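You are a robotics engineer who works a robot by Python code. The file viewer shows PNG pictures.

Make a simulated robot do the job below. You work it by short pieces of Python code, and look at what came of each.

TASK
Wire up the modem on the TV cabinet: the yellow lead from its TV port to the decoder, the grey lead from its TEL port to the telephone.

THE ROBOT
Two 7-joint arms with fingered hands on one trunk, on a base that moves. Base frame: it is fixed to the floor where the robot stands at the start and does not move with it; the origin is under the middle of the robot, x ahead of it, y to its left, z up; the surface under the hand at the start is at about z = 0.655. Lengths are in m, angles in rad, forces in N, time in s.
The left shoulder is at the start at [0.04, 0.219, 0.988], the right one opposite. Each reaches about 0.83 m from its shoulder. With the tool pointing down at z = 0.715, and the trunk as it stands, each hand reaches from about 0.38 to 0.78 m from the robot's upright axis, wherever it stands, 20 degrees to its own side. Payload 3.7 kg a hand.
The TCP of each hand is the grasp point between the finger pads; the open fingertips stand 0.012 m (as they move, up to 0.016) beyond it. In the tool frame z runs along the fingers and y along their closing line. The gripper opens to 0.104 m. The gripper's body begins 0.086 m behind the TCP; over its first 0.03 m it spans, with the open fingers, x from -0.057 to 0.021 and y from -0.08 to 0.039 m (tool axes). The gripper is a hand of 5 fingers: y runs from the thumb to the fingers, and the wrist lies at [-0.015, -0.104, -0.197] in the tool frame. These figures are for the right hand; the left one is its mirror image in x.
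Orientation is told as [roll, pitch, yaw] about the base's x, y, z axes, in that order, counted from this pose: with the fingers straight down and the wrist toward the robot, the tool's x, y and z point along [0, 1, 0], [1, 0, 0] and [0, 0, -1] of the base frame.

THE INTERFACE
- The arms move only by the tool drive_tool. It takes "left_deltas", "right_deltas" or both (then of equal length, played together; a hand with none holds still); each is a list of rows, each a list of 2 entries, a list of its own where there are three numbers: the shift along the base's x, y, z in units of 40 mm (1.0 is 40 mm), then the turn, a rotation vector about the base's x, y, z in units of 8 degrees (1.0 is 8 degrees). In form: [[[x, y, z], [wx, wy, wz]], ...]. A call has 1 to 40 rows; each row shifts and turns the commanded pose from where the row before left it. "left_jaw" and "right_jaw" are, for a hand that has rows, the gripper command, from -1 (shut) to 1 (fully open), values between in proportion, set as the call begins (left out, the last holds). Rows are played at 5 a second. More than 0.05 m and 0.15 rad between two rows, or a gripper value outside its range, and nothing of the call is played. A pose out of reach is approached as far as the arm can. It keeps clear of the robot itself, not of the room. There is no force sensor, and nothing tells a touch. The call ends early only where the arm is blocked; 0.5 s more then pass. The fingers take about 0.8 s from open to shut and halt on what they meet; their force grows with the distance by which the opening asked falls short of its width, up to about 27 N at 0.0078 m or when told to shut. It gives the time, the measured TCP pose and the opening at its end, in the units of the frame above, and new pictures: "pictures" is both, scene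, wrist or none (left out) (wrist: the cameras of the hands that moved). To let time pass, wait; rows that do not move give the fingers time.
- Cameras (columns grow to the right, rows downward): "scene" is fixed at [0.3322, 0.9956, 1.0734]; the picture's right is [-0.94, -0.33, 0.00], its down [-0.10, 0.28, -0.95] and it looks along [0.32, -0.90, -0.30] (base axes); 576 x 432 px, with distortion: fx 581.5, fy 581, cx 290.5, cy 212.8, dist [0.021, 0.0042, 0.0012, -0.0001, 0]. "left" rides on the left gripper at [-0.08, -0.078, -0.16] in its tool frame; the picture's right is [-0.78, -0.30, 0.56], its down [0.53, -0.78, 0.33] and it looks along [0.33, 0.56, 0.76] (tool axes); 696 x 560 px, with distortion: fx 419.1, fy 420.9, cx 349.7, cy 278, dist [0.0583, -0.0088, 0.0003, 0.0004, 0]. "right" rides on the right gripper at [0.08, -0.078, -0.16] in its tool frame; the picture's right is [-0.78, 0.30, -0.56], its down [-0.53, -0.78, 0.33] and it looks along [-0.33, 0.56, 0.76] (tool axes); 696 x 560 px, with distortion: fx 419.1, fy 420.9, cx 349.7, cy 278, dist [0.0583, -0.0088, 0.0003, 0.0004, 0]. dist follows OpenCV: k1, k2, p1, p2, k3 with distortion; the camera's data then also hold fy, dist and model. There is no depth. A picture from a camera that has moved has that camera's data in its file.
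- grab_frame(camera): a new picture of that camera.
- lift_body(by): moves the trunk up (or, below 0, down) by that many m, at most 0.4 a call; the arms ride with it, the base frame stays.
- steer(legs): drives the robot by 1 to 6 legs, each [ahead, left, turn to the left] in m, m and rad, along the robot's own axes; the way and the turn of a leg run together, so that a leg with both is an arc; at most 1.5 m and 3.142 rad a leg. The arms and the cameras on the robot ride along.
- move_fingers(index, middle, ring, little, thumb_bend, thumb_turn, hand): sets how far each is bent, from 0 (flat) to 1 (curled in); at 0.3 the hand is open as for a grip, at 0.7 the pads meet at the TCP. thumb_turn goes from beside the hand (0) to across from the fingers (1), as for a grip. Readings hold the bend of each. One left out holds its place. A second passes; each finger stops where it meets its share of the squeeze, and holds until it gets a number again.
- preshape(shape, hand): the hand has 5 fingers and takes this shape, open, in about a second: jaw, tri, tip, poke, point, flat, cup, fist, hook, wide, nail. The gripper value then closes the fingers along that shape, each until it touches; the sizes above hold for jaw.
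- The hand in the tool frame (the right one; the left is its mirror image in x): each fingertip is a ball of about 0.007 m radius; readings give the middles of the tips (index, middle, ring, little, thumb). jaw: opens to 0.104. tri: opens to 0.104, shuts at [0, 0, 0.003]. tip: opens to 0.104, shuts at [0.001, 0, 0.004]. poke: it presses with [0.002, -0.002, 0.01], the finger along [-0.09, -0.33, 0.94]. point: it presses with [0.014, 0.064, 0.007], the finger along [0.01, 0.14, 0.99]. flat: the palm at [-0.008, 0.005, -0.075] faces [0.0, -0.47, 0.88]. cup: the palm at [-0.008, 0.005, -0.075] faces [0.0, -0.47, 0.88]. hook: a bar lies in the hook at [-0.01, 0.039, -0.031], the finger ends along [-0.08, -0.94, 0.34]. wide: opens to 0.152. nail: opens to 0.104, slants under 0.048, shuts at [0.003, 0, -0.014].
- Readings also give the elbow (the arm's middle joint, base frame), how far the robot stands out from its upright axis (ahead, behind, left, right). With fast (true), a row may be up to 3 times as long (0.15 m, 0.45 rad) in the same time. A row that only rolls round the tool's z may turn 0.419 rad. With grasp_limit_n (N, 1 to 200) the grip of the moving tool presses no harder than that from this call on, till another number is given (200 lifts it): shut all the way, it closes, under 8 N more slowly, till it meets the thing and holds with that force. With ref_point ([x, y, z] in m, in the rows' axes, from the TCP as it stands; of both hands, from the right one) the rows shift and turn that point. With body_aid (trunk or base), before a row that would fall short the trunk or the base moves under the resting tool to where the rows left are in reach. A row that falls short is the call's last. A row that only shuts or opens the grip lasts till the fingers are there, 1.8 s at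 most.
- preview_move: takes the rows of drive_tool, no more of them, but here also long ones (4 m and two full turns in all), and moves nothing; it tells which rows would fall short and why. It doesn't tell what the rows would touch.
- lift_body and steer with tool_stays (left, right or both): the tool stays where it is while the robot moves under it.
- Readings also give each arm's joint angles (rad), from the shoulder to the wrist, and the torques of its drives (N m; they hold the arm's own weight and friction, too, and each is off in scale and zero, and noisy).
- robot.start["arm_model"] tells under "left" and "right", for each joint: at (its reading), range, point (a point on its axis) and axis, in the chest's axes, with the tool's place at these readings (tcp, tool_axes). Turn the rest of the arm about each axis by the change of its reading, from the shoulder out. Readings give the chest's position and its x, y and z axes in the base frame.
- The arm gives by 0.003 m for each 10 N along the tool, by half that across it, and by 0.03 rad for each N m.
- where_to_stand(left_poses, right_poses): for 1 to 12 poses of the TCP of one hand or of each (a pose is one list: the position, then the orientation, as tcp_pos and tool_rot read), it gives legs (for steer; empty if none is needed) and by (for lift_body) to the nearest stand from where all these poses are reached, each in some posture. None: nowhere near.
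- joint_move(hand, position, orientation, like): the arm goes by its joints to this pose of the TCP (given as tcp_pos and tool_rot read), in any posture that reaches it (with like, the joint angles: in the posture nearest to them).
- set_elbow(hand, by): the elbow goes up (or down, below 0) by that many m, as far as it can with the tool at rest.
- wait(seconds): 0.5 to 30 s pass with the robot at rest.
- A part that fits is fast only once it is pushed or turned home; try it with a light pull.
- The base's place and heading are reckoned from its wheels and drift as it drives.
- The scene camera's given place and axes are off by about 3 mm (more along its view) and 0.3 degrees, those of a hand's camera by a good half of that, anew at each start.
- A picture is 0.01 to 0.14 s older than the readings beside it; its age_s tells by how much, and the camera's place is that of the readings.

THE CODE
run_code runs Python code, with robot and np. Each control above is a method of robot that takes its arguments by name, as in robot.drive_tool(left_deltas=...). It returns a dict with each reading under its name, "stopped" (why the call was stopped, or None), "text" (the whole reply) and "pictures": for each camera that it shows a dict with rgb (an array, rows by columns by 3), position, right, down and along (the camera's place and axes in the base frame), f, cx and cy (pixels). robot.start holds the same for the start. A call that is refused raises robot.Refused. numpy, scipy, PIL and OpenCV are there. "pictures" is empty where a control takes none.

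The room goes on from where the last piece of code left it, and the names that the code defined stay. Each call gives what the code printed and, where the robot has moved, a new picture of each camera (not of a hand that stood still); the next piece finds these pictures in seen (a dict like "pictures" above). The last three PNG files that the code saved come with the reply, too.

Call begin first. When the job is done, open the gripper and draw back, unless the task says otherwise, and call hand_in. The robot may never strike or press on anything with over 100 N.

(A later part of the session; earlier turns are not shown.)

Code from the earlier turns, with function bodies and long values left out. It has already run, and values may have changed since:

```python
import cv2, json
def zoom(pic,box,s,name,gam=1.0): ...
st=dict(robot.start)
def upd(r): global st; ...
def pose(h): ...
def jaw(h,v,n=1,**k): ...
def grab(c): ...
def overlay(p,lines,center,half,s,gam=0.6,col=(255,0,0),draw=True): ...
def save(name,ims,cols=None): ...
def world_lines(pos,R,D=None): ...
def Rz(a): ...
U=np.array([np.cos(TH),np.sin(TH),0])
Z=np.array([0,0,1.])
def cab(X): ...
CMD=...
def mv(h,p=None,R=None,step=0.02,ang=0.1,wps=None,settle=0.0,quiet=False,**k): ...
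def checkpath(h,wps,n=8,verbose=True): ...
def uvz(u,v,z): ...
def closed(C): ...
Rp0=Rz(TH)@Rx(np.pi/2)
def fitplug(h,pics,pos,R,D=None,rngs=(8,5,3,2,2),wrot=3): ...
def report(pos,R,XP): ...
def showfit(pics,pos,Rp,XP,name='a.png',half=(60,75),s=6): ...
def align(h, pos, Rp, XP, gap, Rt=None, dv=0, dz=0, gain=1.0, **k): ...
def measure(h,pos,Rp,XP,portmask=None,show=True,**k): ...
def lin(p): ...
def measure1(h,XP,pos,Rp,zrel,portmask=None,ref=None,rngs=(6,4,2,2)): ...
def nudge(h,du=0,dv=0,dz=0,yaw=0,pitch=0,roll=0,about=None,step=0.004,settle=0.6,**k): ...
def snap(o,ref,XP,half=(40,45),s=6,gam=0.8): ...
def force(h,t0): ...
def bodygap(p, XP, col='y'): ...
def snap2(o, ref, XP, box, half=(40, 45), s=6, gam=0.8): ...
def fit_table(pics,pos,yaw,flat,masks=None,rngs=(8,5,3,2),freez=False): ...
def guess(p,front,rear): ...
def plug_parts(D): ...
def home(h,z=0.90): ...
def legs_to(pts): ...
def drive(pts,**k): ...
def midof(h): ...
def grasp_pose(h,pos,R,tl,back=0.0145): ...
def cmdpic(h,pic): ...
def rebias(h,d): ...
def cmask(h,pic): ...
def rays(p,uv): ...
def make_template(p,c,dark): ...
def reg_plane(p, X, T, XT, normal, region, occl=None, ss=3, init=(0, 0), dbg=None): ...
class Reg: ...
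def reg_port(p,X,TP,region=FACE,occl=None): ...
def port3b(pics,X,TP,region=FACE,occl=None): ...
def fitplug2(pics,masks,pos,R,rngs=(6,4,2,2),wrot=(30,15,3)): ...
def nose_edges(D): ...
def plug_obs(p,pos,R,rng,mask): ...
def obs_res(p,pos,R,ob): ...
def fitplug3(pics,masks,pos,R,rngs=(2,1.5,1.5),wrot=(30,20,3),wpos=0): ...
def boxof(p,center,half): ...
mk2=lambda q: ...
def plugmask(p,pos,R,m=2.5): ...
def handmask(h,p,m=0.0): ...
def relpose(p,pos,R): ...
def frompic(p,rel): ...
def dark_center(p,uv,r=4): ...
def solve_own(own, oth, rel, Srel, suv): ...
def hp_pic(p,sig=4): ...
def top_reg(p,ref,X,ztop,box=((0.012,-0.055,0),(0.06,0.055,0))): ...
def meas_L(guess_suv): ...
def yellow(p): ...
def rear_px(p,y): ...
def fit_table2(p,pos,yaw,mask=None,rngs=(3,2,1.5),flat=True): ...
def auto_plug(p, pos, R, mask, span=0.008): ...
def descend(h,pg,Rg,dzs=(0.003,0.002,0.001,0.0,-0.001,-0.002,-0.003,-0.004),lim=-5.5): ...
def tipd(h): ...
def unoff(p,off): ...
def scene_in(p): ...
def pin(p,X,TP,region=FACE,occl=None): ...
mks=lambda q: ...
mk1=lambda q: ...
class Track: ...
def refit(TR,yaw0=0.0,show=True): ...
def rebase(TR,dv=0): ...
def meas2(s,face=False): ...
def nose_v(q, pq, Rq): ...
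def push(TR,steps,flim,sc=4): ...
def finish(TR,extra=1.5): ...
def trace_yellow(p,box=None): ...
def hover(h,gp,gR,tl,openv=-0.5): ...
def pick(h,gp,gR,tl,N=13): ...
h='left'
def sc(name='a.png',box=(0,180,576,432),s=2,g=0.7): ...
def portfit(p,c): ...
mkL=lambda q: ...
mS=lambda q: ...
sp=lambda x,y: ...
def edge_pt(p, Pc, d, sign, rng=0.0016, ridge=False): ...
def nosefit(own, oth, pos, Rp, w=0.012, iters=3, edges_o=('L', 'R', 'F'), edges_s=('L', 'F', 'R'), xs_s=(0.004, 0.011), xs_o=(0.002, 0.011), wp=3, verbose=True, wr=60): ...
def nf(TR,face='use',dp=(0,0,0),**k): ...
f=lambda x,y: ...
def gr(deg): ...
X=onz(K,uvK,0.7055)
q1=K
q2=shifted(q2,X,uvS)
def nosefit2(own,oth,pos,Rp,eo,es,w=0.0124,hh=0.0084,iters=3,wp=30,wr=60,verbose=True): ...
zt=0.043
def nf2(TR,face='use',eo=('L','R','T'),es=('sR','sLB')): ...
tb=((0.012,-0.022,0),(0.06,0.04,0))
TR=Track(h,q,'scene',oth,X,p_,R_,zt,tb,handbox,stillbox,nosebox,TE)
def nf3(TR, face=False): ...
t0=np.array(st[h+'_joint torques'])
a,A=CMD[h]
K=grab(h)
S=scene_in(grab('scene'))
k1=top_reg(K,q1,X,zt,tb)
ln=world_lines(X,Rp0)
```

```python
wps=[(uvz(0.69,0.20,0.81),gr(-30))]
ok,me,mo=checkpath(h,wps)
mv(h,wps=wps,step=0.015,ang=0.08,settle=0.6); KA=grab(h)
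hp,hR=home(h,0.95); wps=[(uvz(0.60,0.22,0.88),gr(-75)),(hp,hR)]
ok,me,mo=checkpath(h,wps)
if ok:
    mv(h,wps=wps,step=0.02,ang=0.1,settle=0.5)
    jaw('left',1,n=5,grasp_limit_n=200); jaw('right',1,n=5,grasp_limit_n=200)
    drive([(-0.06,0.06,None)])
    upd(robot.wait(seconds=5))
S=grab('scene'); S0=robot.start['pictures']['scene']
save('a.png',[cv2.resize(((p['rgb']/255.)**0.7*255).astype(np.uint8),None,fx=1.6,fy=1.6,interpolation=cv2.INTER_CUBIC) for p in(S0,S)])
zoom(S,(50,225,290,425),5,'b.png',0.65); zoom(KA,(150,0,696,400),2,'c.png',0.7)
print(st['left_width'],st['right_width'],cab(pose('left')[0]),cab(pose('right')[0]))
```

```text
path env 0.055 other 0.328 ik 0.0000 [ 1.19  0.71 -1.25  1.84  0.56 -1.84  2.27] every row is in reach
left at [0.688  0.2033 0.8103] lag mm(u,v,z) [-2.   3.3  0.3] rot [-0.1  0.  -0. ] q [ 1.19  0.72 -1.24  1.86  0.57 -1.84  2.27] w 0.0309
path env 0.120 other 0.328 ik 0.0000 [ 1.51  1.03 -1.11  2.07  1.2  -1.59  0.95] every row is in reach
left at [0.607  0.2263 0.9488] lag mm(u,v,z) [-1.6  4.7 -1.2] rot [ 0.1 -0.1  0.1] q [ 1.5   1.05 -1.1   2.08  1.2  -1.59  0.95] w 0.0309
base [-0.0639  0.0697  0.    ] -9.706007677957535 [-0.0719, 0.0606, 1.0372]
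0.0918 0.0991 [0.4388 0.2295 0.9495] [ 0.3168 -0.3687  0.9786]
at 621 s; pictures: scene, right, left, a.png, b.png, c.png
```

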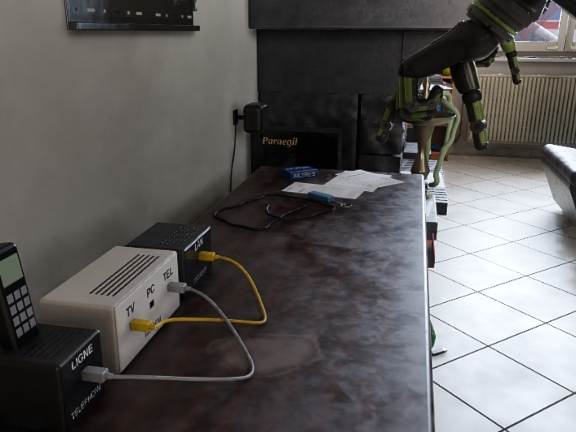

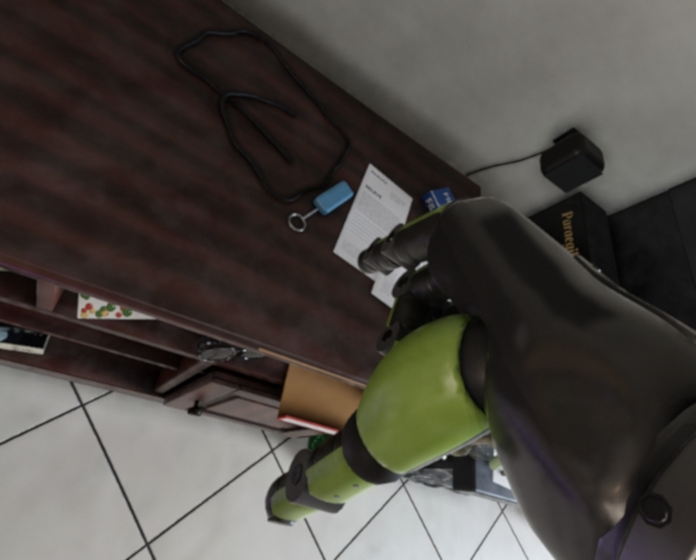

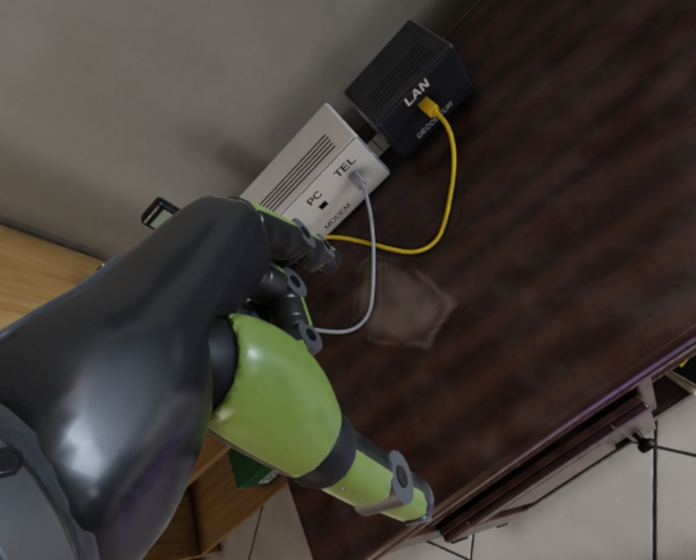

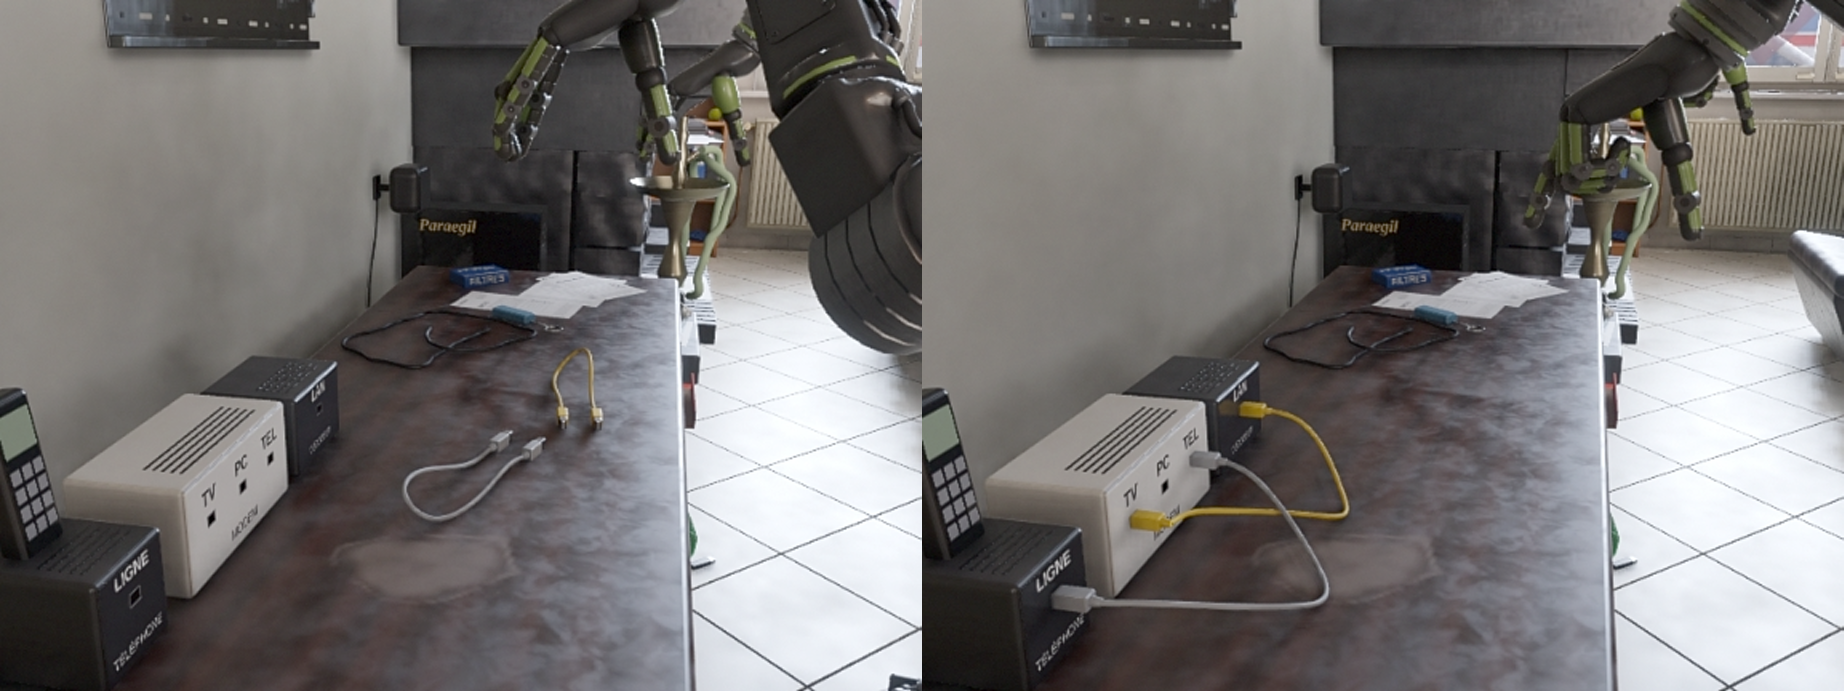

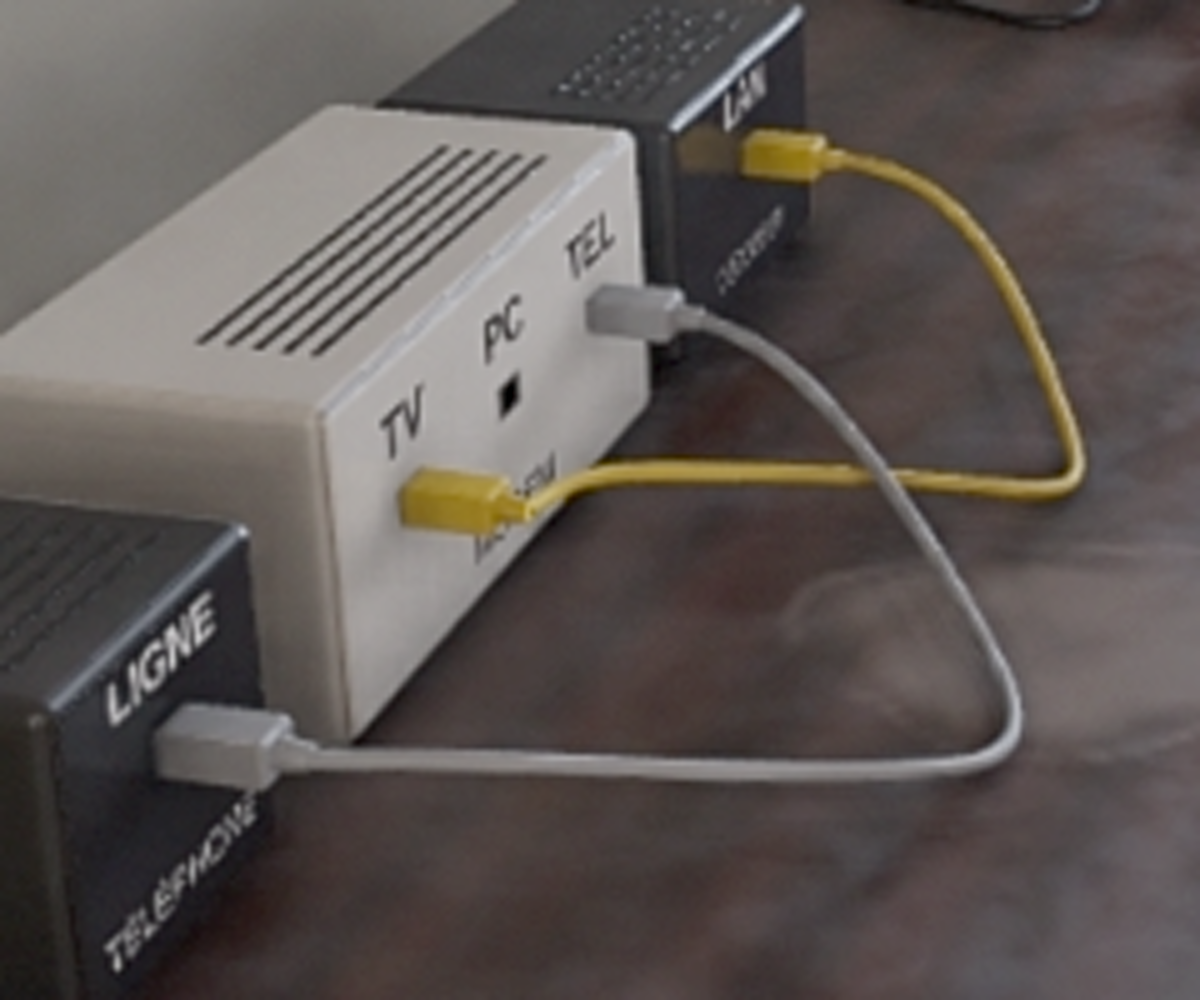

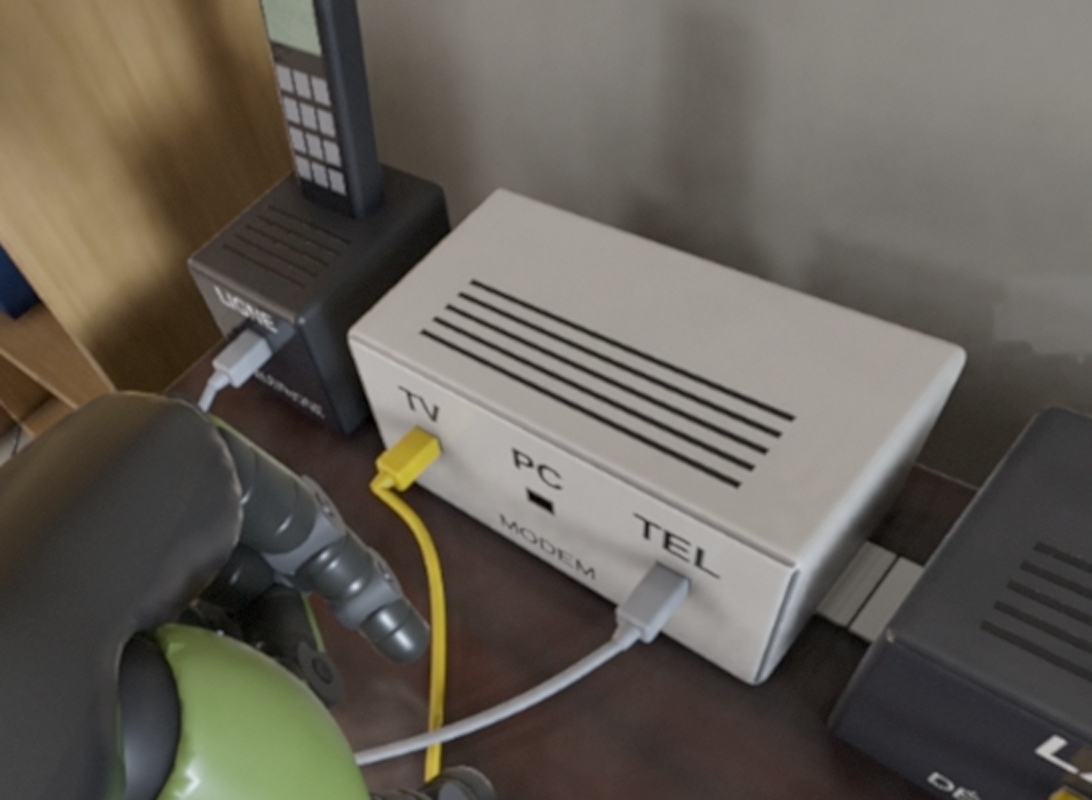

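Request:
hand_in()

```text
Handed in.
```

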